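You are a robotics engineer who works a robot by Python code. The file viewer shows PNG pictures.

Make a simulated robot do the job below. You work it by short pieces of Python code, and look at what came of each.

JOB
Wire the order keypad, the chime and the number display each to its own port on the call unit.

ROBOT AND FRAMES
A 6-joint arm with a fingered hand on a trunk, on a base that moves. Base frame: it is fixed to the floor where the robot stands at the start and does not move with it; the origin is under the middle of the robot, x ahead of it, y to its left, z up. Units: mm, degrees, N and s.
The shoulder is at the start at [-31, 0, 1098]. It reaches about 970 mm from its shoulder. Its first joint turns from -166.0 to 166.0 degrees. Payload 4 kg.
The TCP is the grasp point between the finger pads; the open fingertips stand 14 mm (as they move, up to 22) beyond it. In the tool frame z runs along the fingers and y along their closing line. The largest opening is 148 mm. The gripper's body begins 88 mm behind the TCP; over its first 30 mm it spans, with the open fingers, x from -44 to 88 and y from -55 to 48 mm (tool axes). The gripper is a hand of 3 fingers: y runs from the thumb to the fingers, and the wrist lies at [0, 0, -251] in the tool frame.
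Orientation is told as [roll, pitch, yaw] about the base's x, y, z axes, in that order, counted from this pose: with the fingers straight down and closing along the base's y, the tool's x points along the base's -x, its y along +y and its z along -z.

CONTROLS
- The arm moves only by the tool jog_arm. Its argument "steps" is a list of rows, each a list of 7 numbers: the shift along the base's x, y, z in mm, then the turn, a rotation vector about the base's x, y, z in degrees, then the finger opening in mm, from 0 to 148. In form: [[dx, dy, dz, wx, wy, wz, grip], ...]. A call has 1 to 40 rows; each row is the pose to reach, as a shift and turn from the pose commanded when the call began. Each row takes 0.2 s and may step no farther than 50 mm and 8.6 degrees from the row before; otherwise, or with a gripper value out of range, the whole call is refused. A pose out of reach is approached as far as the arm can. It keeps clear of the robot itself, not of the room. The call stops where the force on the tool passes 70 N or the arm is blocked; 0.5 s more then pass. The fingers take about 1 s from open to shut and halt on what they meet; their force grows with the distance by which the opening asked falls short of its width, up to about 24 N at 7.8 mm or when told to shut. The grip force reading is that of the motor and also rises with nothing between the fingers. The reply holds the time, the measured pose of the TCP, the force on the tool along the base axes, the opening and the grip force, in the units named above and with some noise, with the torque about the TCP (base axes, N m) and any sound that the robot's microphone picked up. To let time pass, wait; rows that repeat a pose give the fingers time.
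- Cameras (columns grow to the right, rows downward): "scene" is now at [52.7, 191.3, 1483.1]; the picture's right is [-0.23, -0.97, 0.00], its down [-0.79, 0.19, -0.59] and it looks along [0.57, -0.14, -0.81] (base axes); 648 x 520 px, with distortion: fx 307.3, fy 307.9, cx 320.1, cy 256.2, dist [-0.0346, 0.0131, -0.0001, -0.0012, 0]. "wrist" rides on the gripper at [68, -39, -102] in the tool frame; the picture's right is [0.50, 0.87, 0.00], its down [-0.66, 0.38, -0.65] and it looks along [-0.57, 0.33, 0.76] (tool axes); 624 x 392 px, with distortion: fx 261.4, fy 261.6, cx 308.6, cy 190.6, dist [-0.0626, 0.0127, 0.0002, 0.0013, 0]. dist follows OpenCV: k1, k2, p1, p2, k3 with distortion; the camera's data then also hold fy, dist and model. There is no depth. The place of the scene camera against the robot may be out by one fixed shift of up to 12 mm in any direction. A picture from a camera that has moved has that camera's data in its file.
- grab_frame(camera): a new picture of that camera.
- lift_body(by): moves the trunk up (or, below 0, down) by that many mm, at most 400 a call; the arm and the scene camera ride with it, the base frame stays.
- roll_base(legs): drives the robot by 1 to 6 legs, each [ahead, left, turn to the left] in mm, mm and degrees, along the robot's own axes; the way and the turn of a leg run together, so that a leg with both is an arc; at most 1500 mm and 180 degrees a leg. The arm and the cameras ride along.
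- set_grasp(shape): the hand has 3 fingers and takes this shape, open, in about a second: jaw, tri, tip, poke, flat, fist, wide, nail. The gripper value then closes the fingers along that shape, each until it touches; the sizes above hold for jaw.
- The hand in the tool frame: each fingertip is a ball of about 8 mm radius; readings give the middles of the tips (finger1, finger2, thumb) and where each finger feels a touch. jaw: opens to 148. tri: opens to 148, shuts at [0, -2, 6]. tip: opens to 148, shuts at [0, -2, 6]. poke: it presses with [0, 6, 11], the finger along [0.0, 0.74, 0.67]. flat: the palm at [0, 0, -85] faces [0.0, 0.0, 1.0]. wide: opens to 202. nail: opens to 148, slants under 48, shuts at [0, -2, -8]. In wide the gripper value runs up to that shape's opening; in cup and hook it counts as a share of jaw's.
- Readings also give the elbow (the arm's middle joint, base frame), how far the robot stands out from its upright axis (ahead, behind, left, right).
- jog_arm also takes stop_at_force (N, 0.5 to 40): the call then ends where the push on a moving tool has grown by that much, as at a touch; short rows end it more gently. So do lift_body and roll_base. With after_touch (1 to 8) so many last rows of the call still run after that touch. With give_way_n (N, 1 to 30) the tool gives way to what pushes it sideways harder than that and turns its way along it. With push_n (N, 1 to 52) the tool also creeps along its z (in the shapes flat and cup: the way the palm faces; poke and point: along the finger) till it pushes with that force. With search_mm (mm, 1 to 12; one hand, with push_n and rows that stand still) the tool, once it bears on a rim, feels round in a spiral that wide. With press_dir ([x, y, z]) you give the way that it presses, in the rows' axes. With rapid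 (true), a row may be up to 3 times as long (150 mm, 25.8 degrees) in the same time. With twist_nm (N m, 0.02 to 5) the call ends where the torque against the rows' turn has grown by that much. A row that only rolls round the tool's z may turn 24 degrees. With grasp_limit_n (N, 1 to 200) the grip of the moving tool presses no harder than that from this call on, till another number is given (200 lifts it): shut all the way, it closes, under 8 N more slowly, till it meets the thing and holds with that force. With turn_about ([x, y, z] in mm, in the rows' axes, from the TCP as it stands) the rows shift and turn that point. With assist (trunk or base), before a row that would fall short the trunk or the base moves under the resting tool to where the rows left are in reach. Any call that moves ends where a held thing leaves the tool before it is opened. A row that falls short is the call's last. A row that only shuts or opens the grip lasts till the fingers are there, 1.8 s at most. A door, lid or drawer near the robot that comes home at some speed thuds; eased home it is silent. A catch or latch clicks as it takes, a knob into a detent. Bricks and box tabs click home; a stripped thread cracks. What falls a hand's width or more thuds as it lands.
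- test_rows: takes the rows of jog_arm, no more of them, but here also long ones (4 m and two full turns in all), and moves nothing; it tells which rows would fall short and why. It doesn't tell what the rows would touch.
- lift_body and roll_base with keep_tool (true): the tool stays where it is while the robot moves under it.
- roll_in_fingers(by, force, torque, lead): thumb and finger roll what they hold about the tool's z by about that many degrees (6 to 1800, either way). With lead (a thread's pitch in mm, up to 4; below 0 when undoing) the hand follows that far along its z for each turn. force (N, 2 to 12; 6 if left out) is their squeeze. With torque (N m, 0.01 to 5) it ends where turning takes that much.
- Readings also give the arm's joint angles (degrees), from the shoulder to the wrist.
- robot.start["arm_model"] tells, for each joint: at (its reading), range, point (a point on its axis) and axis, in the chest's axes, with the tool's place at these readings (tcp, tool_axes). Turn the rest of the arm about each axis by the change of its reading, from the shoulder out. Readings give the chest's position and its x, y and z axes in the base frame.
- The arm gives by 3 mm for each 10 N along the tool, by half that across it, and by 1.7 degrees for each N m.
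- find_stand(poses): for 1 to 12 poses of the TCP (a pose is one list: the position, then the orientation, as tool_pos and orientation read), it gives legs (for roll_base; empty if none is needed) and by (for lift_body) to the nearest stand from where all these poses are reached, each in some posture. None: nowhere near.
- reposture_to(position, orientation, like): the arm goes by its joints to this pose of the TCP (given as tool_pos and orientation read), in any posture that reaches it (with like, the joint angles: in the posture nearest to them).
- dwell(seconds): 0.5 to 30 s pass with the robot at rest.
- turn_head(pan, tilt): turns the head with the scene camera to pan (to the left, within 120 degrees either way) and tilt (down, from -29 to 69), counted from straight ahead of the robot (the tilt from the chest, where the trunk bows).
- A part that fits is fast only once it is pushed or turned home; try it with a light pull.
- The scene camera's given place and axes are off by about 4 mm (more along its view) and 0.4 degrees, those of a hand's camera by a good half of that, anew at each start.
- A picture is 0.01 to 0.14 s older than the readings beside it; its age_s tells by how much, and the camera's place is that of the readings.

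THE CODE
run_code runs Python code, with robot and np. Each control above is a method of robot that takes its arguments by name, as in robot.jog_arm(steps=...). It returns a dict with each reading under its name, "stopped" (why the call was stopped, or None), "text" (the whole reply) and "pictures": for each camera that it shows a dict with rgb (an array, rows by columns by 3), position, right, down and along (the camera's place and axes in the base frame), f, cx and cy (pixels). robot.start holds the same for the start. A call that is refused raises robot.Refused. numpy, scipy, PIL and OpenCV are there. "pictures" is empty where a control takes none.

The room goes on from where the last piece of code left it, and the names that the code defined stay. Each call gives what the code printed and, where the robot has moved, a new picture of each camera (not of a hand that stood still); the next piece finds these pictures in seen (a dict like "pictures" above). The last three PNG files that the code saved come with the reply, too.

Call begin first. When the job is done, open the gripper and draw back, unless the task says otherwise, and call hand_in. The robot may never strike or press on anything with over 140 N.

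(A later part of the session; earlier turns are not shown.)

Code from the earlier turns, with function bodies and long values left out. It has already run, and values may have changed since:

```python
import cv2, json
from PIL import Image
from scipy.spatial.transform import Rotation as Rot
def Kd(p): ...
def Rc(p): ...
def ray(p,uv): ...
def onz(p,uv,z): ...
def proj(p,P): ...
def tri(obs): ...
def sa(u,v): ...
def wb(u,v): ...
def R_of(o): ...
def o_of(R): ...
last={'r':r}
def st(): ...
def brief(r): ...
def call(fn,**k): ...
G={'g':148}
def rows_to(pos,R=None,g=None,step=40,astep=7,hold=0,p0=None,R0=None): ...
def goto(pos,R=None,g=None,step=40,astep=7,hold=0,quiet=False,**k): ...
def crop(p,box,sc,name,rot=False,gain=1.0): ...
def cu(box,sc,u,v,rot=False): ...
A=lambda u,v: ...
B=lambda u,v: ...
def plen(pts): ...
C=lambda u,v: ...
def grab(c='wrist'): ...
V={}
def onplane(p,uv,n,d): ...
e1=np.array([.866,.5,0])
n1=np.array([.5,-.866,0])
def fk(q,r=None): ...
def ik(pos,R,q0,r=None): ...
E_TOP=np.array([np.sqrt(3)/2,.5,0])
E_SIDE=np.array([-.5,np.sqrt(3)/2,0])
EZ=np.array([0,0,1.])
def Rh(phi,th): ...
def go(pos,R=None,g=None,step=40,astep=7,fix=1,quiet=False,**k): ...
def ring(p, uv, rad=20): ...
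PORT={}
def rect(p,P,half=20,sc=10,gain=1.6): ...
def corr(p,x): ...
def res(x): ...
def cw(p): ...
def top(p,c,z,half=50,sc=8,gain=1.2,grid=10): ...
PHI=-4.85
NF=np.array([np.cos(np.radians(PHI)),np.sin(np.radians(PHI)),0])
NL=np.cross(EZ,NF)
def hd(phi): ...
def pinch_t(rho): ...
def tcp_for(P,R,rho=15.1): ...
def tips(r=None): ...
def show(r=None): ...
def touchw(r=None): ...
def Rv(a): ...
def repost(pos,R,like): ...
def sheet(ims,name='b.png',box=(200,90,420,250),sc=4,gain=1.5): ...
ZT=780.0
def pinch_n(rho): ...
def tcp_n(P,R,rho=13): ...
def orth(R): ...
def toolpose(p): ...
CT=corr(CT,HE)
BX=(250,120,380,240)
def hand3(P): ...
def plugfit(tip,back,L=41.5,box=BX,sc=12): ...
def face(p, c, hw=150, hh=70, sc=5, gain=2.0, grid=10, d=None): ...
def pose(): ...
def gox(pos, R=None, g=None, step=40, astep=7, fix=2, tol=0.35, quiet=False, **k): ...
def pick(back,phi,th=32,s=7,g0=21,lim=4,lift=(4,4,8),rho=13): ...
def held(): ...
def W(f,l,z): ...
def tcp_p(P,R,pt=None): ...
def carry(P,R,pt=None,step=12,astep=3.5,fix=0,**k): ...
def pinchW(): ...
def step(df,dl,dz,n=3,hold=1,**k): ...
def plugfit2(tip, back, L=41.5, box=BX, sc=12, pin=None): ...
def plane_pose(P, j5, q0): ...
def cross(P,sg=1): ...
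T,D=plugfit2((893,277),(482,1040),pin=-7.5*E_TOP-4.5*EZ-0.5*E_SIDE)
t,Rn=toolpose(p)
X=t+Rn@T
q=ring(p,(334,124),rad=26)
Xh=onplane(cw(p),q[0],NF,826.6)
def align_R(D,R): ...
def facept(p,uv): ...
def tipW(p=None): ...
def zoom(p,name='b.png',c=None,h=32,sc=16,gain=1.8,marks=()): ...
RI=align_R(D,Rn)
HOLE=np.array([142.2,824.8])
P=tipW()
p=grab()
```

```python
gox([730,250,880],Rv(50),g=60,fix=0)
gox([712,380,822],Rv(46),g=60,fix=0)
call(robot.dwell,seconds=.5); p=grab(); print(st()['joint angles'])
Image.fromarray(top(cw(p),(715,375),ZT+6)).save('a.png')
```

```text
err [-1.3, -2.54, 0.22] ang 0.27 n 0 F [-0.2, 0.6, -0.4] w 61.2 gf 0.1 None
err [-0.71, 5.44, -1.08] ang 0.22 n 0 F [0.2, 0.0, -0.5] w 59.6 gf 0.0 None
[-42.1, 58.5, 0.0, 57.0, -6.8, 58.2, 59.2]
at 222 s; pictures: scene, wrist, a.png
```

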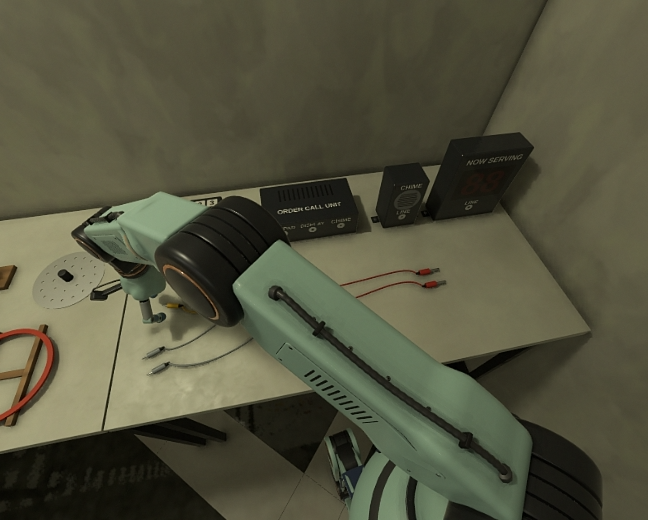

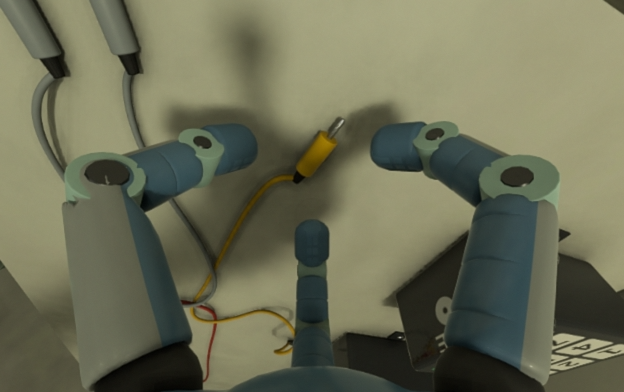

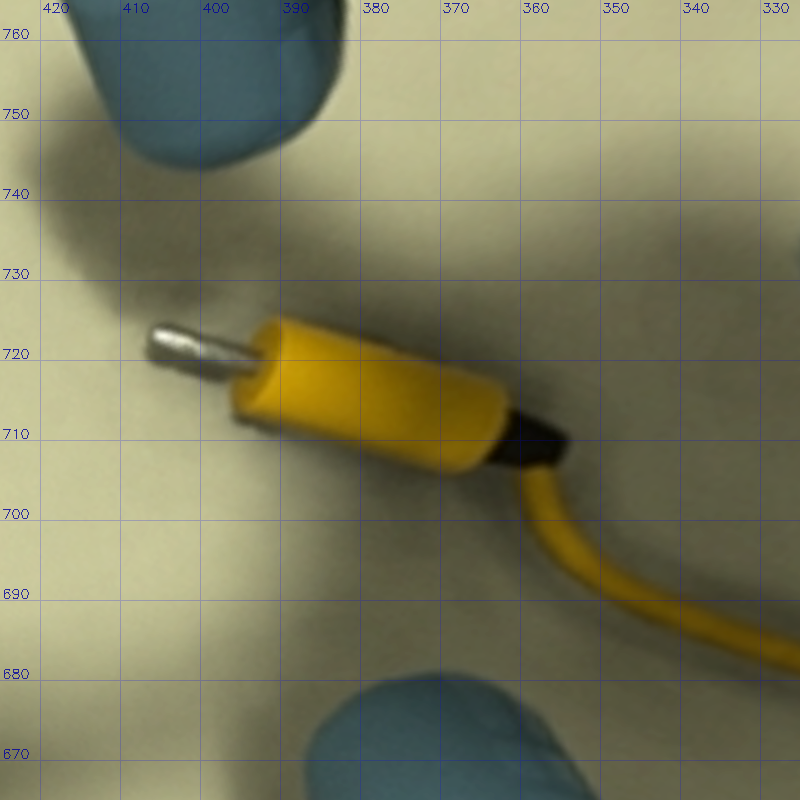

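```python
def pickA(back,phi,s=13.5,g0=26,lim=5,off=4.3,left=True):
    mid=np.array([back[0],back[1],0.])+s*hd(phi)
    R=Rv(phi-30) if left else Rv(phi-90)
    c=mid-(off if left else -off)*hd(phi+90); c[2]=ZT
    gox(c+[0,0,28],R,g=g0,fix=0)
    gox(c+[0,0,13],R,g=g0,fix=2,tol=.8)
    r=call(robot.jog_arm,steps=[[0,0,-1.5*(i+1),0,0,0,g0] for i in range(12)],stop_at_force=3); brief(r)
    r=call(robot.jog_arm,steps=[[0,0,0,0,0,0,g0]]*3,push_n=3); brief(r); print(touchw())
    ims=[grab()['rgb']]
    r=call(robot.jog_arm,steps=[[0,0,0,0,0,0,0]]*4,push_n=3,grasp_limit_n=lim); brief(r); G['g']=0
    r=call(robot.jog_arm,steps=[[0,0,4,0,0,0,0],[0,0,10,0,0,0,0],[0,0,10,0,0,0,0]]); brief(r); heldT()
    ims.append(grab()['rgb']); sheet(ims); return r
def heldT():
    r=st(); print('touch',r.get('touch'),'tips',r['fingertips'])
r=pickA((711.7,365.3),74.7)
```

```text
err [-0.06, -1.34, -1.42] ang 0.16 n 0 F [0.2, 0.1, 0.0] w 39.6 gf 0.1 None
err [1.61, -0.25, -0.01] ang 0.14 n 2 F [0.0, -0.1, -0.2] w 26.0 gf 0.0 None
t 227.3 pos [721.1, 376.5, 781.3] o [0.2, 0.0, -105.3] F [0.3, 0.7, 0.3] M [0.0, -0.01, -0.02] w 26.0 gf 0.1 stop stopped in row 12: the force on the tool changed by as much as was asked; the commanded pose now lies on the row's line, as far along as the tool got
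t 228.0 pos [721.1, 376.5, 781.1] o [0.2, 0.1, -105.3] F [0.0, 0.4, 4.4] M [-0.02, 0.0, 0.01] w 26.5 gf 0.1 stop None
[[734.5, 389.2, 1.4], [725.0, 358.5, 1.5], [700.7, 381.9, 2.5]]
t 229.3 pos [721.2, 377.7, 778.3] o [0.1, 0.0, -105.3] F [0.0, -0.2, 1.7] M [0.02, -0.02, 0.0] w 16.1 gf 4.9 stop None
t 230.1 pos [720.3, 376.0, 786.7] o [0.2, 0.0, -105.3] F [0.5, -0.4, 0.3] M [-0.01, 0.03, -0.03] w 15.8 gf 3.2 stop None
touch [[11.9, 0.1, -8.2], [-8.9, 1.4, -7.5], [1.1, -9.2, -7.4]] tips [[12.4, 7.0, -8.6], [-12.9, 7.3, -9.2], [-0.2, -15.5, -7.8]]
at 230 s; pictures: scene, wrist, b.png
```

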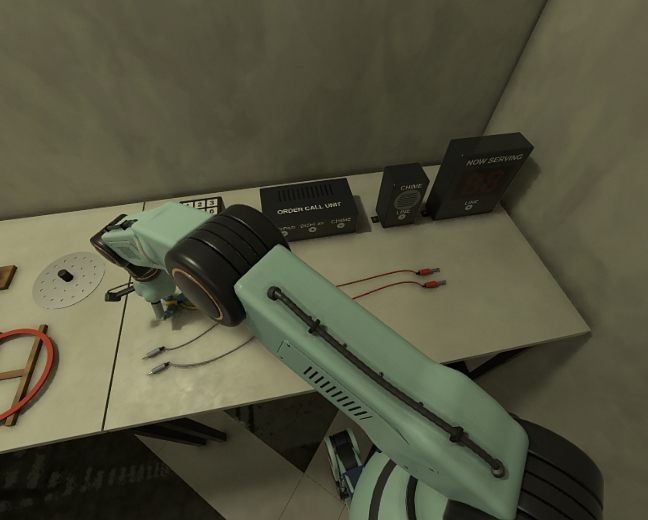

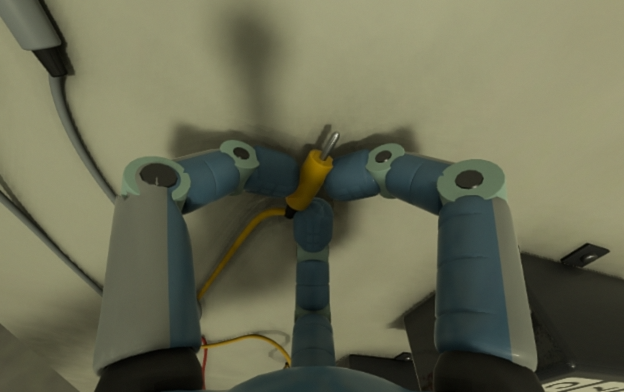

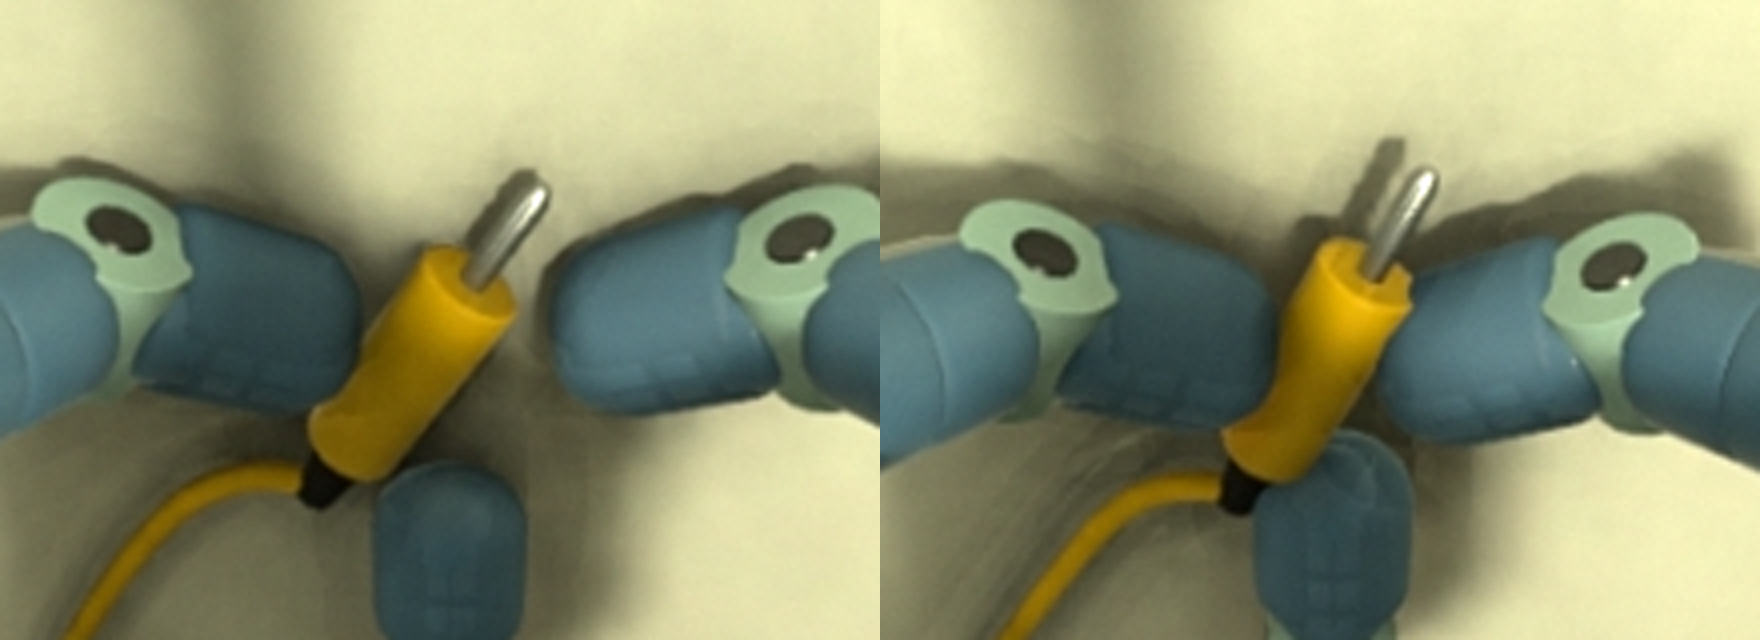

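```python
p=grab(); crop(p,BX,12,'b.png',gain=1.8)
for n,uv in [('tip',(337.5,132.5)),('front',(323.5,158)),('boot',(289.5,216))]:
    print(n,[onplane(CT,uv,EZ,z) for z in (-6,-8)])
```

```text
tip [array([30.8, -6.4, -6. ]), array([31.6, -7.1, -8. ])]
front [array([17.6, -4.6, -6. ]), array([18.7, -5.4, -8. ])]
boot [array([-21.9,  -0.6,  -6. ]), array([-20. ,  -1.4,  -8. ])]
at 230 s; pictures: b.png
```

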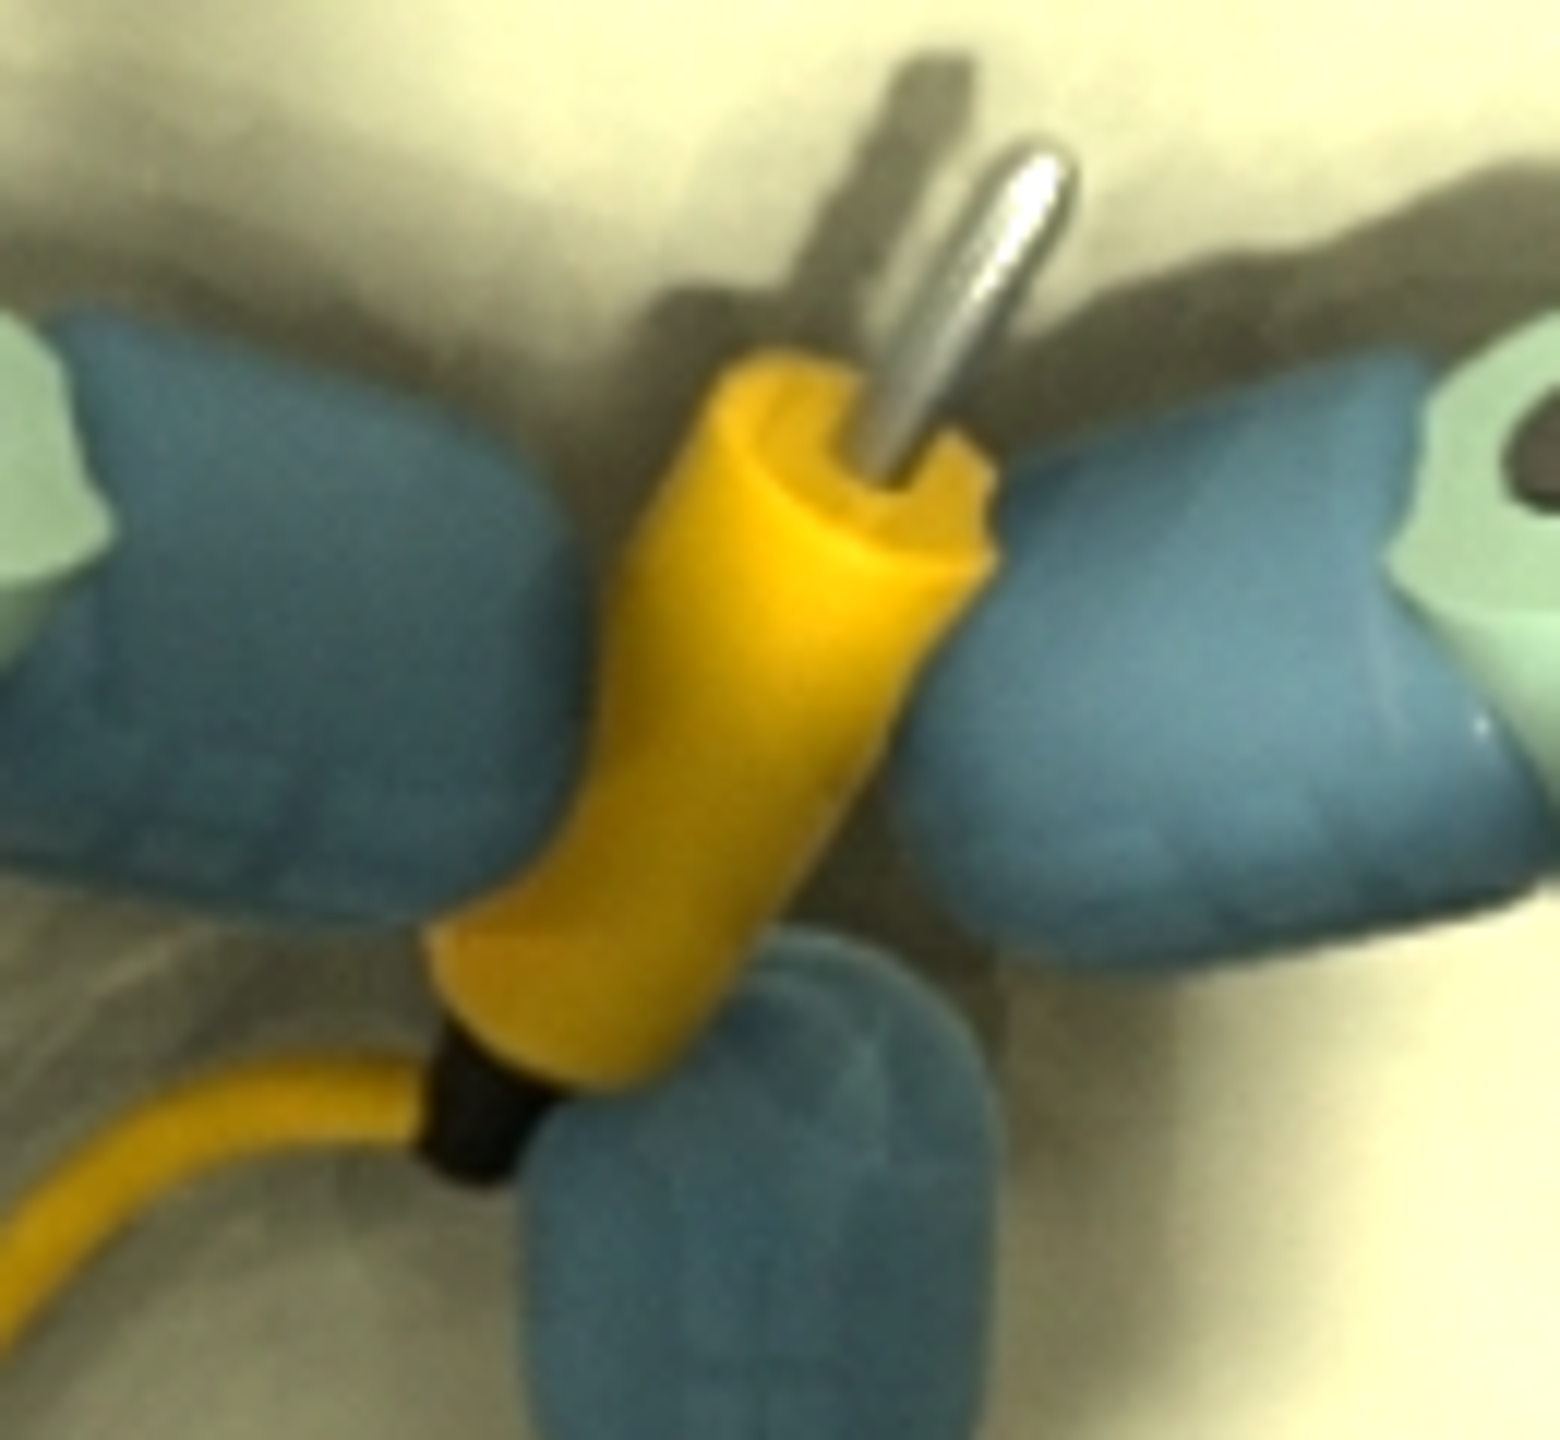

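```python
def RA(h,th):
    f=hd(h); t=np.radians(th); x=f*np.cos(t)+EZ*np.sin(t); z=f*np.sin(t)-EZ*np.cos(t); return np.array([x,np.cross(z,x),z]).T
r=call(robot.jog_arm,steps=[[0,0,10*i,0,0,0,0] for i in range(1,5)]); brief(r)
r=call(robot.roll_base,legs=[[50,240,0]],keep_tool=True); print(r['text'])
GC=np.array([0,-3.4,-7.])
for th,f,z in [(-30,-27,863),(8,-15,875)]:
    R=RA(PHI,th); print(ik(tcp_p(W(827+f,310,z),R,GC),R,st()['joint angles']))
R=RA(PHI,70); print(ik(tcp_p(W(827-30,362,826),R,GC),R,[-10,40,0,120,10,-50,90]))
```

```text
t 231.4 pos [720.7, 376.1, 826.8] o [0.2, 0.0, -105.3] F [0.7, 0.0, -0.3] M [0.0, -0.01, -0.01] w 15.8 gf 3.5 stop None
time_s: 236.9
tool_pos: [722.3, 384.4, 828.7]
orientation: [0.1, -0.3, -105.1]
wrist_force: [0.6, 0.5, -0.3]
moment: [-0.02, 0.01, 0.01]
gripper_width: 15.7
gripper_force: 3.7
shape: nail
fingertips: [[13.8, 7.9, -7.9], [-12.9, 7.3, -9.2], [0.3, -15.7, -8.8]]
touch: [[11.6, 0.0, -7.0], [-9.4, 2.2, -7.6], [0.5, -9.9, -7.5]]
joint angles: [-23.8, 34.2, 0.0, 105.1, -7.3, 32.9, 44.9]
elbow: [527.7, 286.6, 1348.4]
trunk travel left (down, up): [-250.0, 67.0]
robot x, y, heading: [297.0, 184.9, 0.0]
stands out: [485.0, 293.0, 350.0, 260.0]
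chest position: [234.5, 186.5, 1101.4]
chest axes: [[0.9881, 0.0004, -0.1541], [-0.0005, 1.0, -0.0005], [0.1541, 0.0006, 0.9881]]
head pan, tilt: [-15.0, 54.9]
(array([-3.4, 58.4,  0. , 51.4,  3.7, 91.1, 97.5]), 0.0)
(array([ -5.7,  33.5,   0. ,  95.7,  -4.1,  34.2, 103.7]), 0.0)
(array([-19. ,  50.7,   0. , 125. ,  24. , -74.9,  89. ]), 0.0)
at 237 s; pictures: scene, wrist
```

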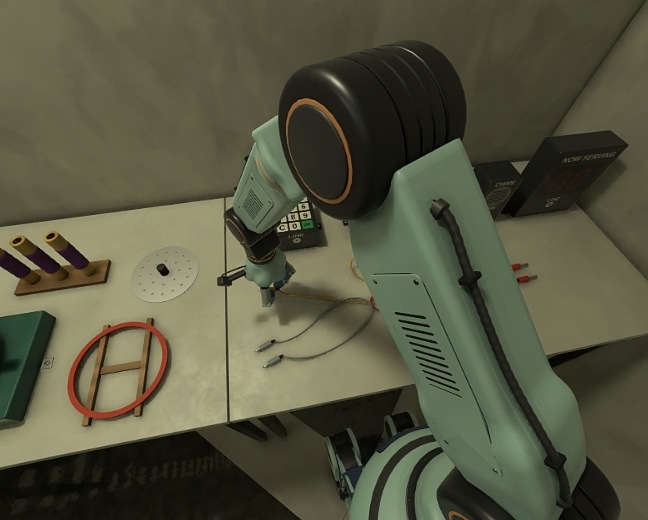

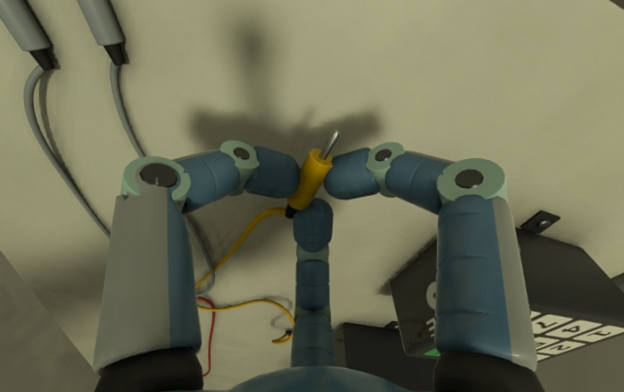

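```python
r=carry(W(827-90,335,866),RA(PHI+20,0),pt=GC,astep=4); heldT()
r=carry(W(827-75,315,866),RA(PHI,0),pt=GC,astep=4); heldT()
call(robot.dwell,seconds=.5); p=grab()
Image.fromarray(face(cw(p),(345,825),hw=90,hh=55,sc=8,d=827.1)).save('a.png')
```

```text
err [-0.54, -0.06, 1.36] ang 0.20 n 0 F [0.3, 0.5, 0.2] w 15.7 gf 3.2 None
touch [[11.7, -0.7, -7.1], [-8.4, 2.4, -8.5], [1.6, -10.0, -6.7]] tips [[13.8, 7.9, -7.9], [-12.9, 7.3, -9.2], [0.3, -15.7, -8.8]]
err [-0.16, -0.88, -0.86] ang 0.42 n 0 F [-0.8, 0.5, -0.3] w 15.7 gf 3.7 None
touch [[11.5, 0.0, -7.7], [-8.8, 2.0, -7.7], [0.7, -10.3, -6.8]] tips [[13.8, 7.9, -7.9], [-12.9, 7.3, -9.2], [0.3, -15.7, -8.8]]
at 242 s; pictures: scene, wrist, a.png
```

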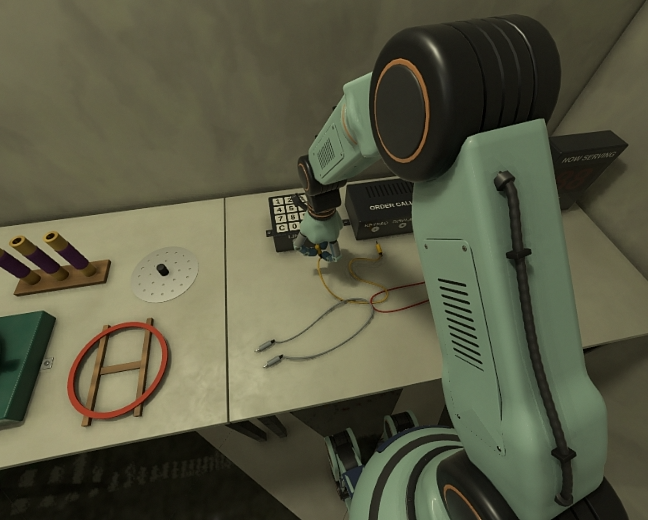

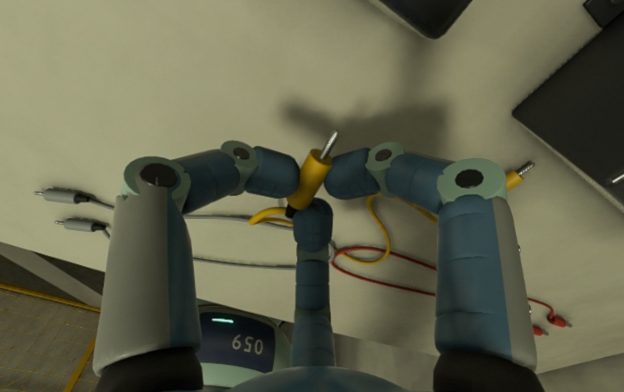

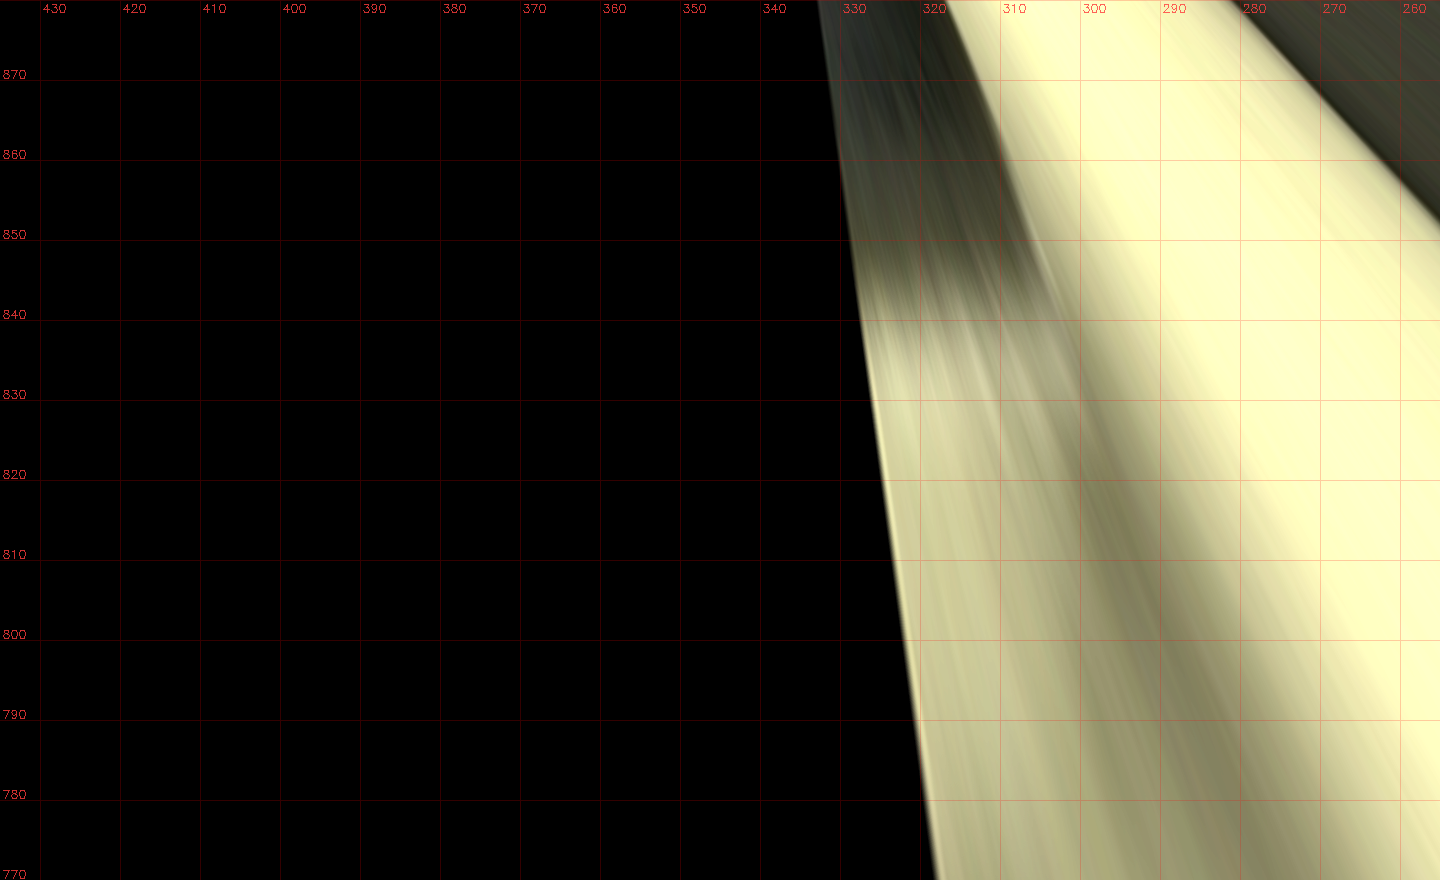

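```python
def topF(p,c,z,half=40,sc=10,gain=1.8,grid=10):
    # from above in the axes of the fronts: c=(distance from front plane, lateral)
    a=(np.arange(2*half*sc)+.5)/sc-half
    U,Vv=np.meshgrid(a,a); X=(826.6+c[0]-Vv)[...,None]*NF+(c[1]-U)[...,None]*NL+z*EZ
    m=proj(p,X.reshape(-1,3)).reshape(U.shape+(2,)).astype(np.float32)
    im=np.clip(cv2.remap(p['rgb'],m[...,0],m[...,1],cv2.INTER_CUBIC)*gain,0,255).astype(np.uint8); ov=im.copy()
    for x in range(int(np.ceil((c[0]-half)/grid))*grid,int(c[0]+half)+1,grid):
        v=int(round((c[0]-x+half)*sc)); cv2.line(ov,(0,v),(im.shape[1],v),(255,0,0),1); cv2.putText(im,str(x),(2,v-2),0,.45,(255,0,0),1)
    for y in range(int(np.ceil((c[1]-half)/grid))*grid,int(c[1]+half)+1,grid):
        u=int(round((c[1]-y+half)*sc)); cv2.line(ov,(u,0),(u,im.shape[0]),(255,0,0),1); cv2.putText(im,str(y),(u+2,12),0,.45,(255,0,0),1)
    return cv2.addWeighted(im,.75,ov,.25,0)
i1=topF(cw(p),(-10,310),853)
r=carry(W(827-42,309.5,864),RA(PHI,-30),pt=GC,astep=3,fix=1); heldT()
call(robot.dwell,seconds=.5); p=grab()
Image.fromarray(np.hstack([i1,topF(cw(p),(-10,310),853)])).save('a.png'); crop(p,(250,80,400,240),8,'b.png',gain=1.8)
```

```text
err [1.04, 0.02, -0.38] ang 0.38 n 1 F [0.2, -0.5, 0.3] w 15.7 gf 3.3 None
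touch [[11.5, 0.4, -6.7], [-8.7, 2.1, -8.1], [1.4, -9.9, -6.8]] tips [[13.8, 7.9, -7.9], [-12.9, 7.3, -9.2], [0.3, -15.7, -8.8]]
at 245 s; pictures: scene, wrist, a.png, b.png
```

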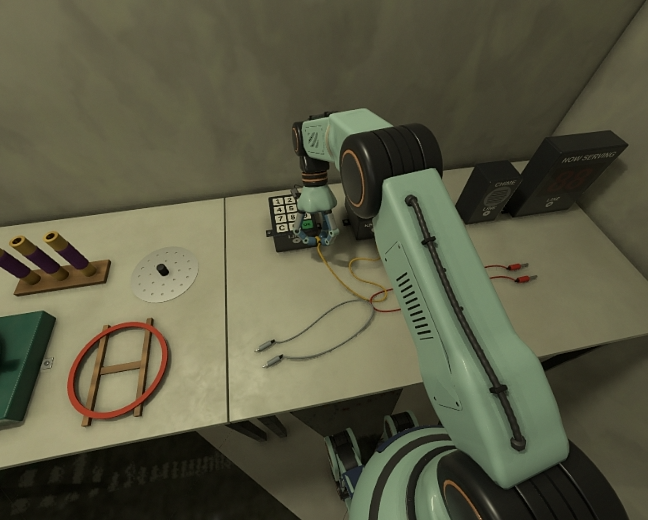

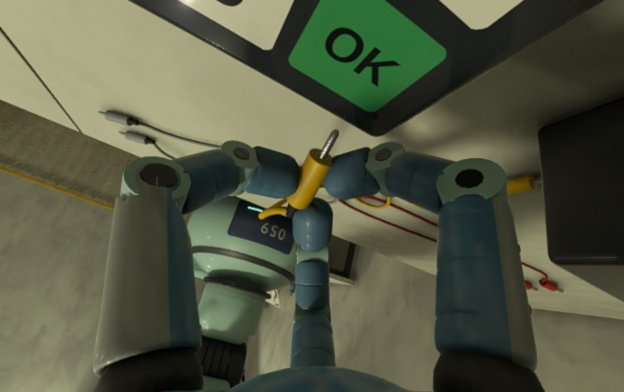

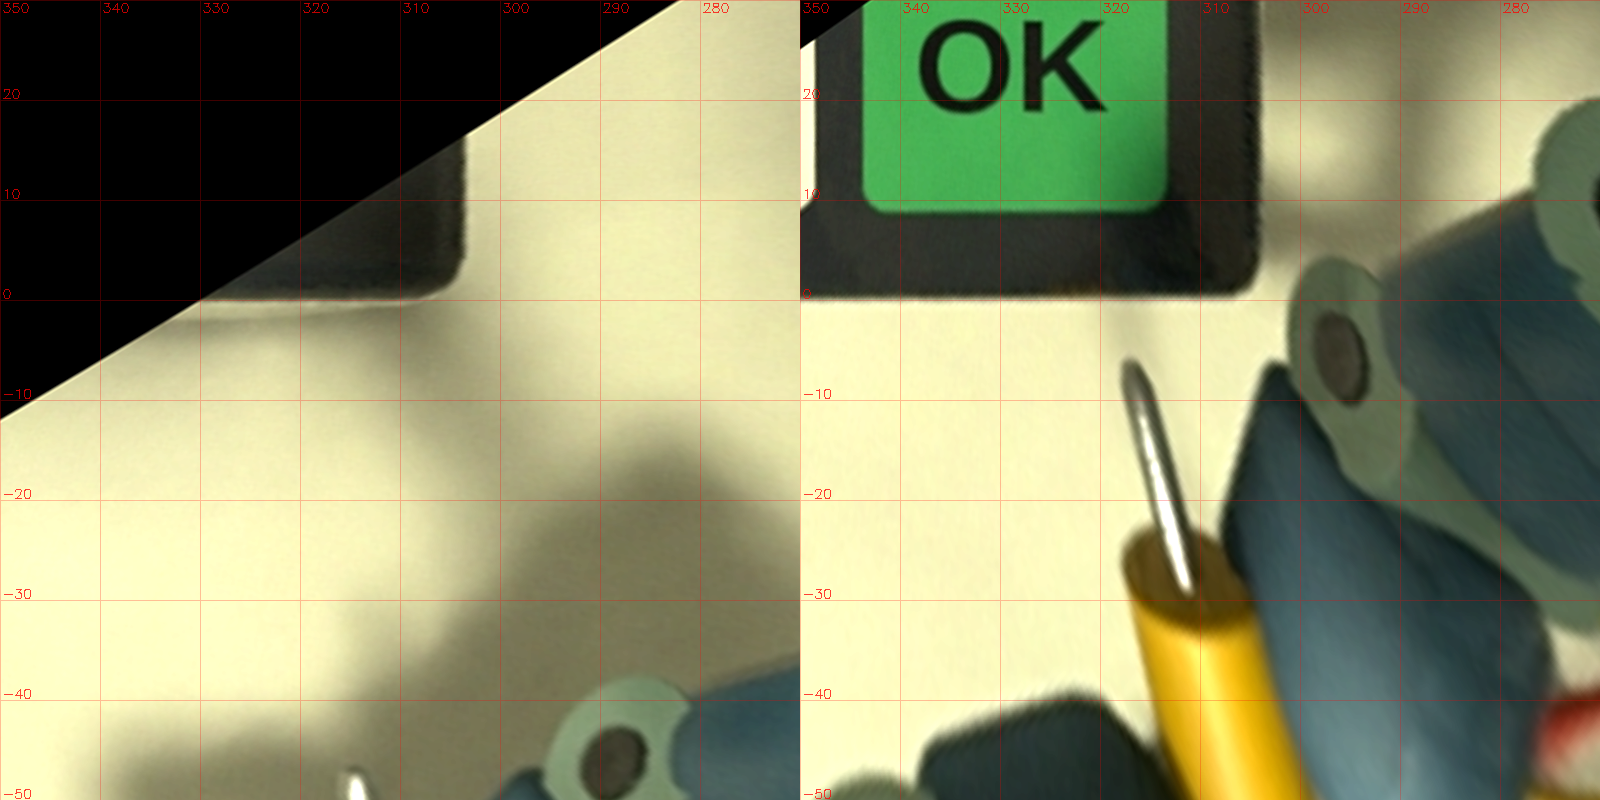

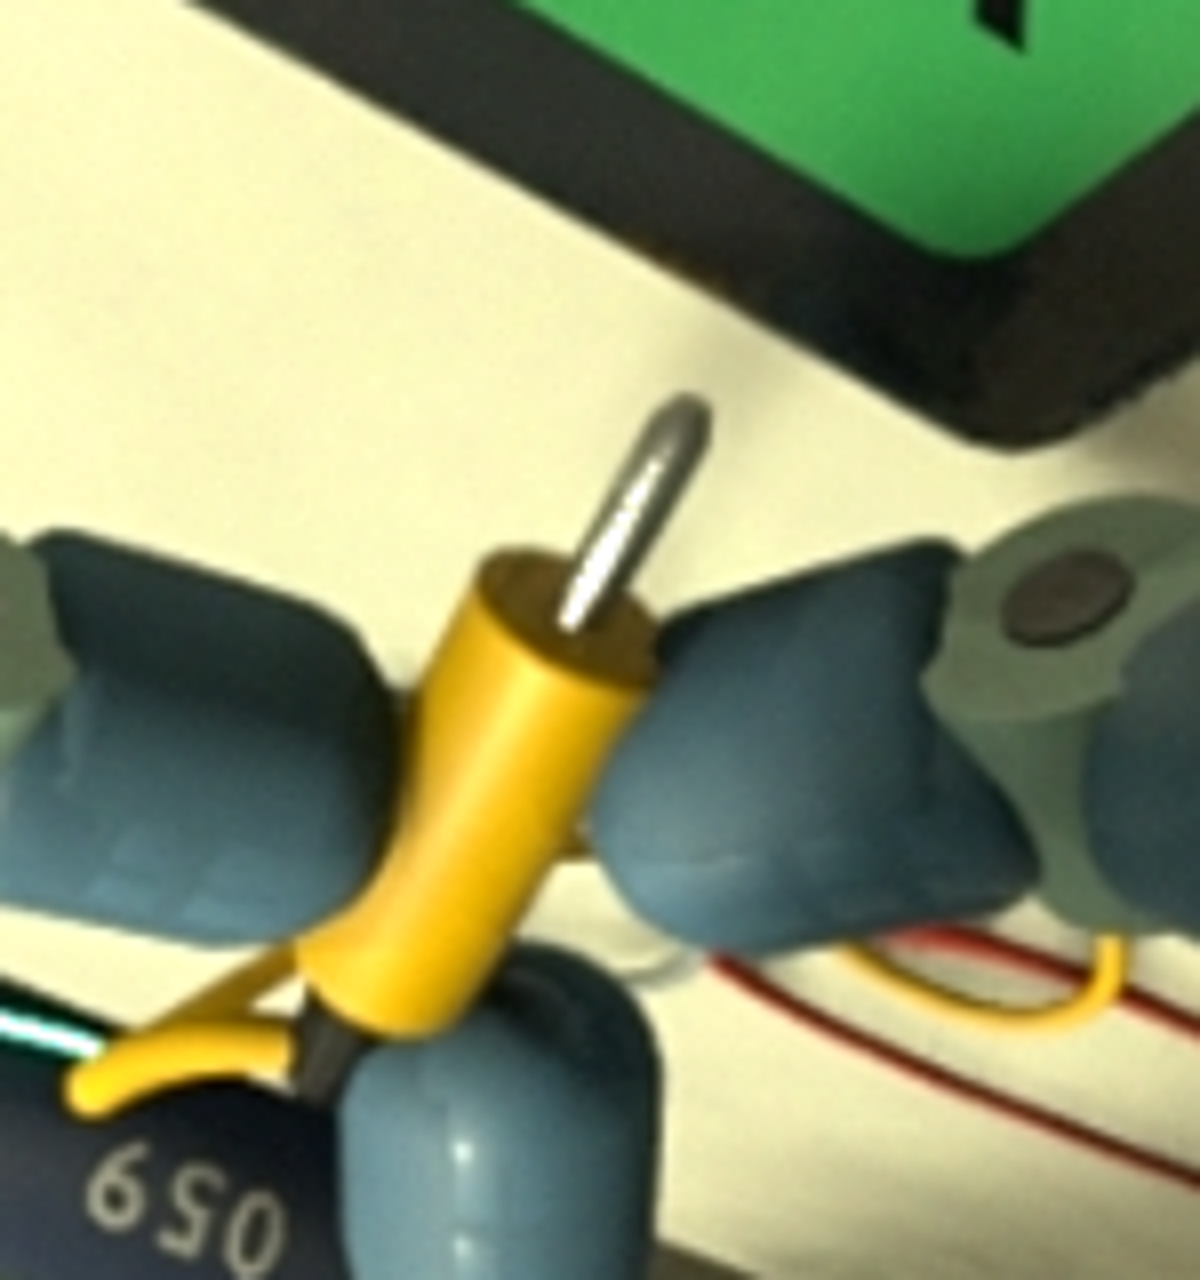

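```python
def gcW():
    t,R=pose(); P=t+R@GC; return np.array([P@NF-826.6,P@NL,P[2]])
def pivot(l0,ztip,L,seq,h=None):
    ims=[]
    for th,ga,dl in seq:
        g_=np.radians(ga)
        r=carry(W(826.9-L*np.cos(g_)-0.5,l0+dl,ztip+L*np.sin(g_)),RA(PHI,th),pt=GC,step=1.5,astep=2,quiet=True)
        print(th,ga,gcW(),'F',r['wrist_force'],'w',r['gripper_width'],'gf',r['gripper_force'],r['stopped']); heldT(); ims.append(last['p']['rgb'])
        if r['stopped']: break
    return ims
ims=pivot(309.5,847,31,[(-30,27,0),(-26,33,0),(-20,38,1),(-10,46,2)])
sheet(ims,gain=1.7)
```

```text
-30 27 [-29.3 309.3 860.2] F [0.2, 0.0, 0.2] w 15.7 gf 3.2 None
touch [[12.0, 0.5, -7.4], [-8.5, 1.8, -8.1], [0.8, -10.5, -6.9]] tips [[13.8, 7.9, -7.9], [-12.9, 7.3, -9.2], [0.3, -15.7, -8.8]]
-26 33 [-26.1 309.9 865.5] F [-0.8, -0.3, 0.1] w 15.6 gf 3.5 None
touch [[10.6, 0.0, -1.5], [-9.6, 2.0, -8.2], [-0.8, -10.1, -6.6]] tips [[13.8, 7.9, -7.9], [-12.9, 7.3, -9.2], [0.3, -15.7, -8.8]]
-20 38 [-25.6 311.4 866.3] F [-0.1, 0.6, -0.8] w 15.5 gf 3.7 None
touch [[10.7, 0.1, -0.5], [-9.7, 1.4, -8.1], [2.1, -10.5, -3.8]] tips [[13.7, 7.1, -7.6], [-12.9, 7.3, -9.2], [-0.3, -15.0, -8.3]]
-10 46 [-21.8 311.8 867.3] F [-0.2, -0.2, 0.4] w 4.1 gf 0.0 stopped in row 4: the held thing left the tool; the commanded pose is now the measured one
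touch None tips [[7.9, 5.3, -8.6], [-8.3, 4.8, -8.3], [0.6, -10.1, -8.4]]
at 251 s; pictures: scene, wrist, b.png
```

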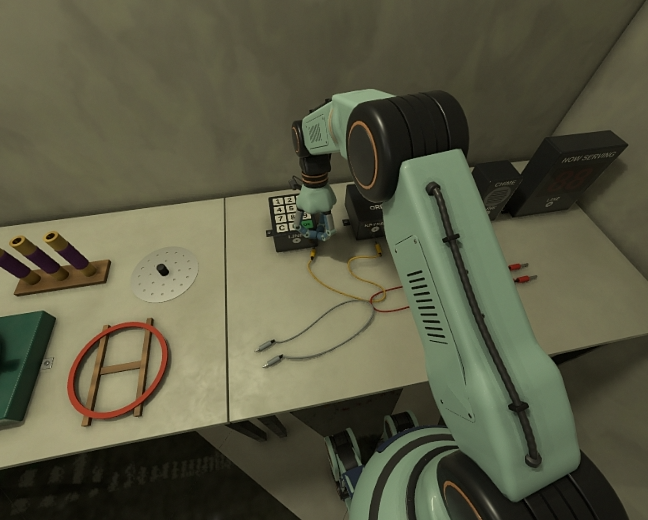

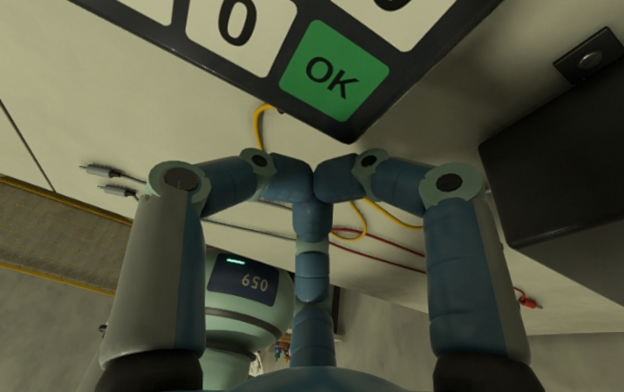

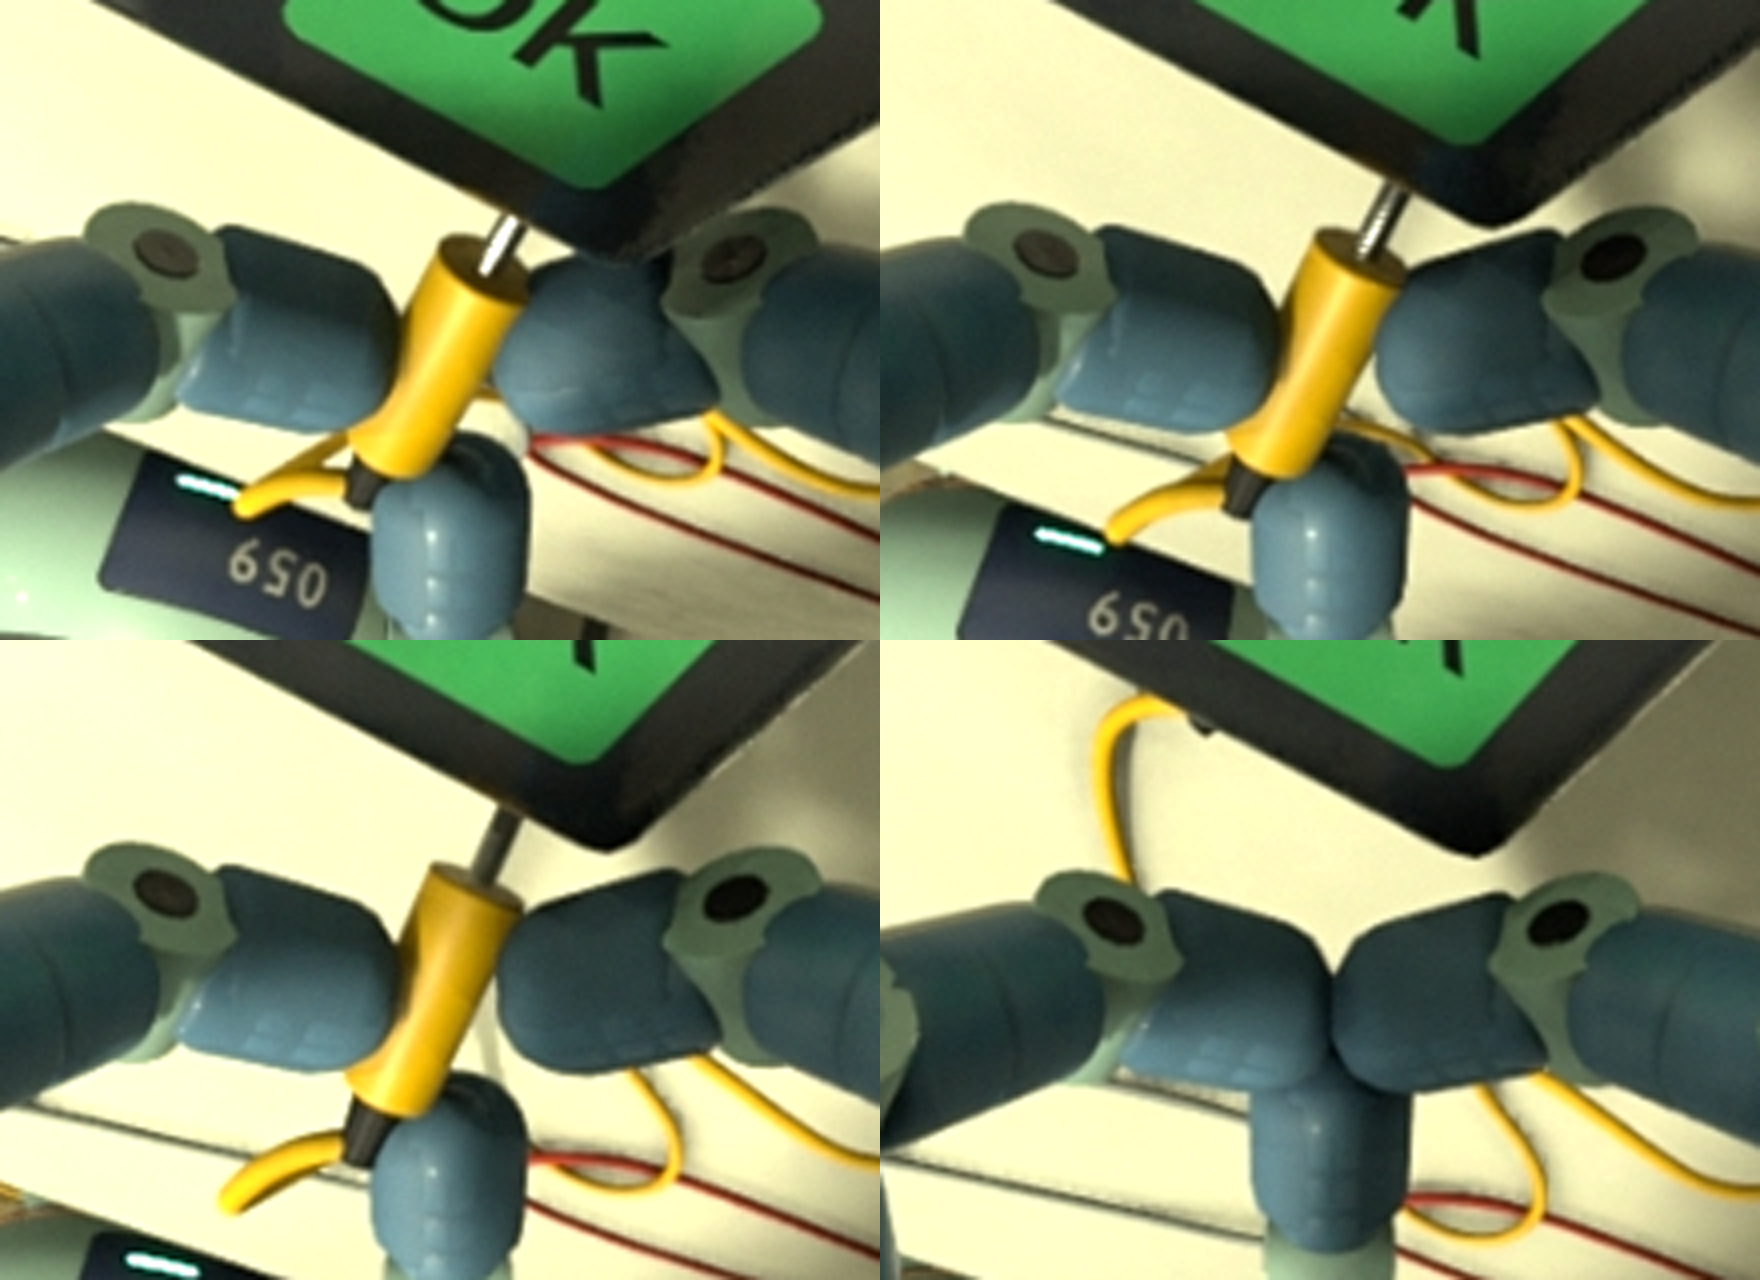

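```python
r=carry(W(827-70,315,880),RA(PHI,0),pt=GC,step=25,astep=6)
gox(W(826.6-70,325,850),Rv(PHI+60),g=70,fix=0)
call(robot.dwell,seconds=.5); p=grab(); print(st()['joint angles'])
Image.fromarray(top(cw(p),(790,250),ZT+6,half=70,sc=8)).save('a.png')
for nm,uv in [('dist light',(376,160)),('knuckle light',(461,180)),('dist g21',(394,151)),('knuckle g21',(480,178))]:
    X=onplane(CT,uv,n1,9.5); print(nm,'rho %.1f z %.1f'%(X@e1,X[2]))
```

```text
err [0.32, -0.96, -0.39] ang 0.15 n 0 F [0.8, 0.2, 0.6] w 0.0 gf 4.7 None
err [-0.65, 1.79, 1.66] ang 0.17 n 0 F [-0.4, 0.0, 0.1] w 70.0 gf 0.0 None
[-8.5, 33.1, 0.0, 100.5, -2.3, 37.5, 15.2]
dist light rho 33.1 z -17.9
knuckle light rho 53.8 z -42.8
dist g21 rho 40.4 z -17.2
knuckle g21 rho 58.2 z -44.5
at 256 s; pictures: scene, wrist, a.png
```

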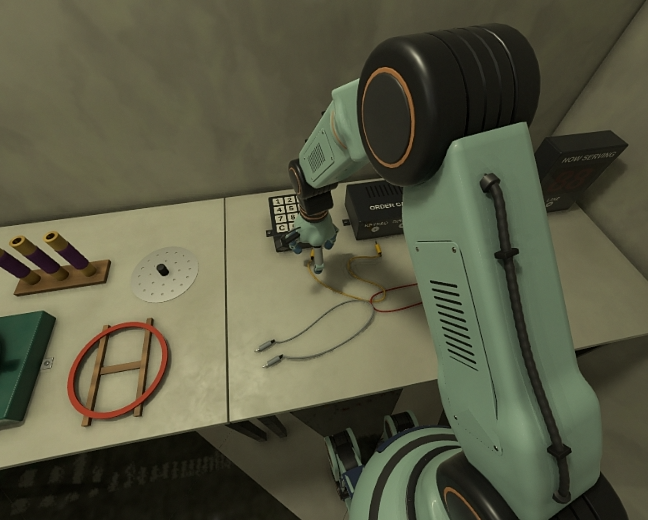

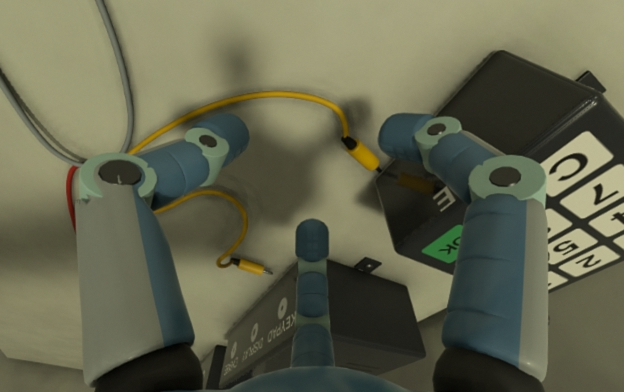

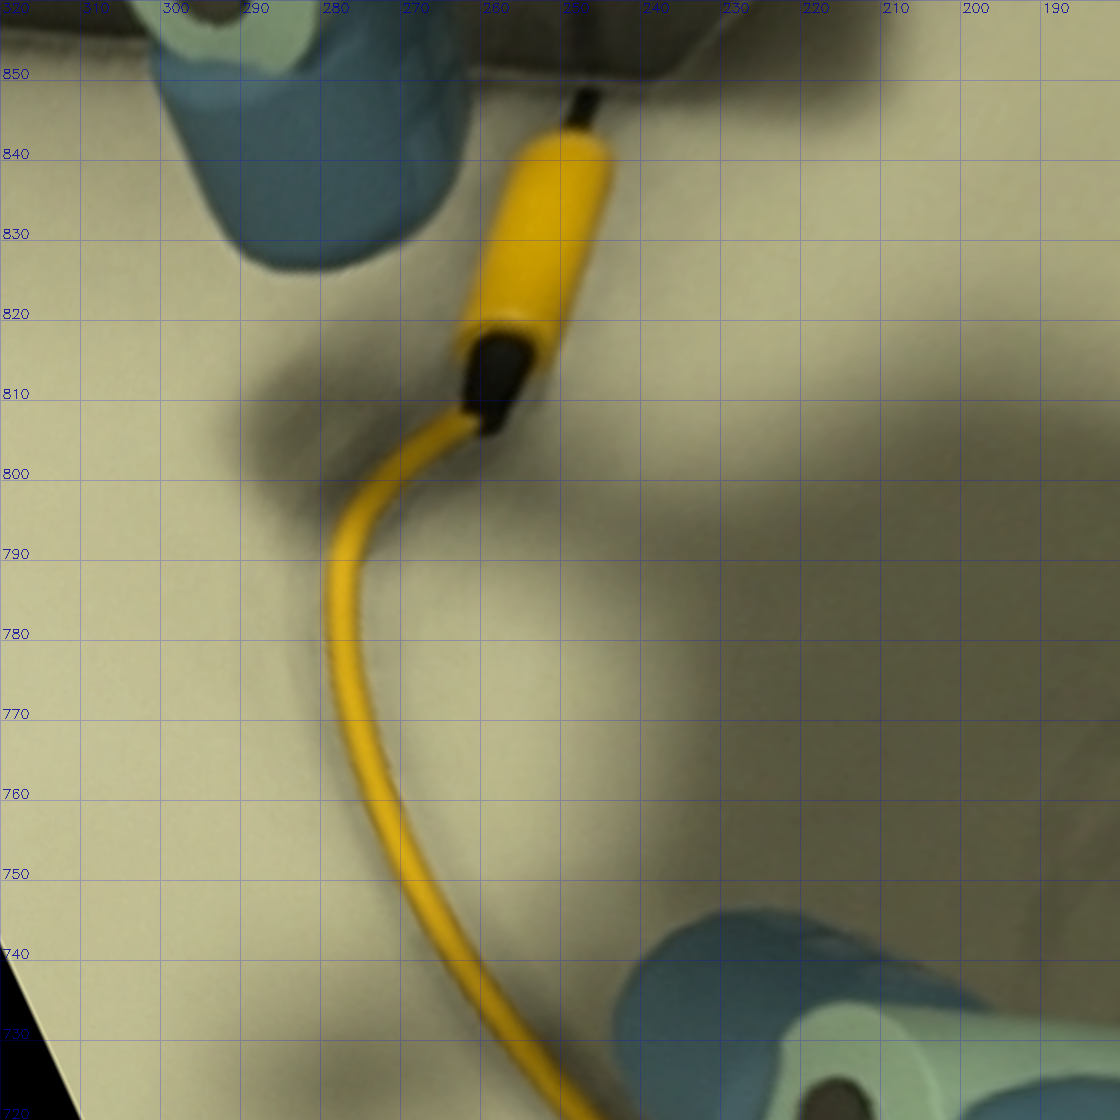

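```python
V['a']=p
gox([760,225,850],Rv(PHI+175),g=70,fix=0); call(robot.dwell,seconds=.5); V['b']=grab()
gox([770,240,840],Rv(PHI+100),g=70,fix=0); call(robot.dwell,seconds=.5); V['c']=grab()
ZB={}
ims=[]
for k in 'abc':
    ims.append(zoom(V[k],None,c=proj(cw(V[k]),[826,253,790]),h=40,sc=10,gain=1.6)); ZB[k]=last['box']
print(ZB); Image.fromarray(np.vstack([np.hstack(ims[:2]),np.hstack([ims[2],ims[2]*0])])).save('a.png')
```

```text
err [0.62, -0.53, -1.82] ang 0.42 n 0 F [0.2, 0.0, -0.5] w 70.0 gf 0.2 None
err [-0.59, 0.07, 0.63] ang 0.16 n 0 F [-0.5, -0.4, -1.0] w 70.0 gf 0.0 None
{'a': (321, 117, 401, 197), 'b': (231, 156, 311, 236), 'c': (318, 147, 398, 227)}
at 263 s; pictures: scene, wrist, a.png
```

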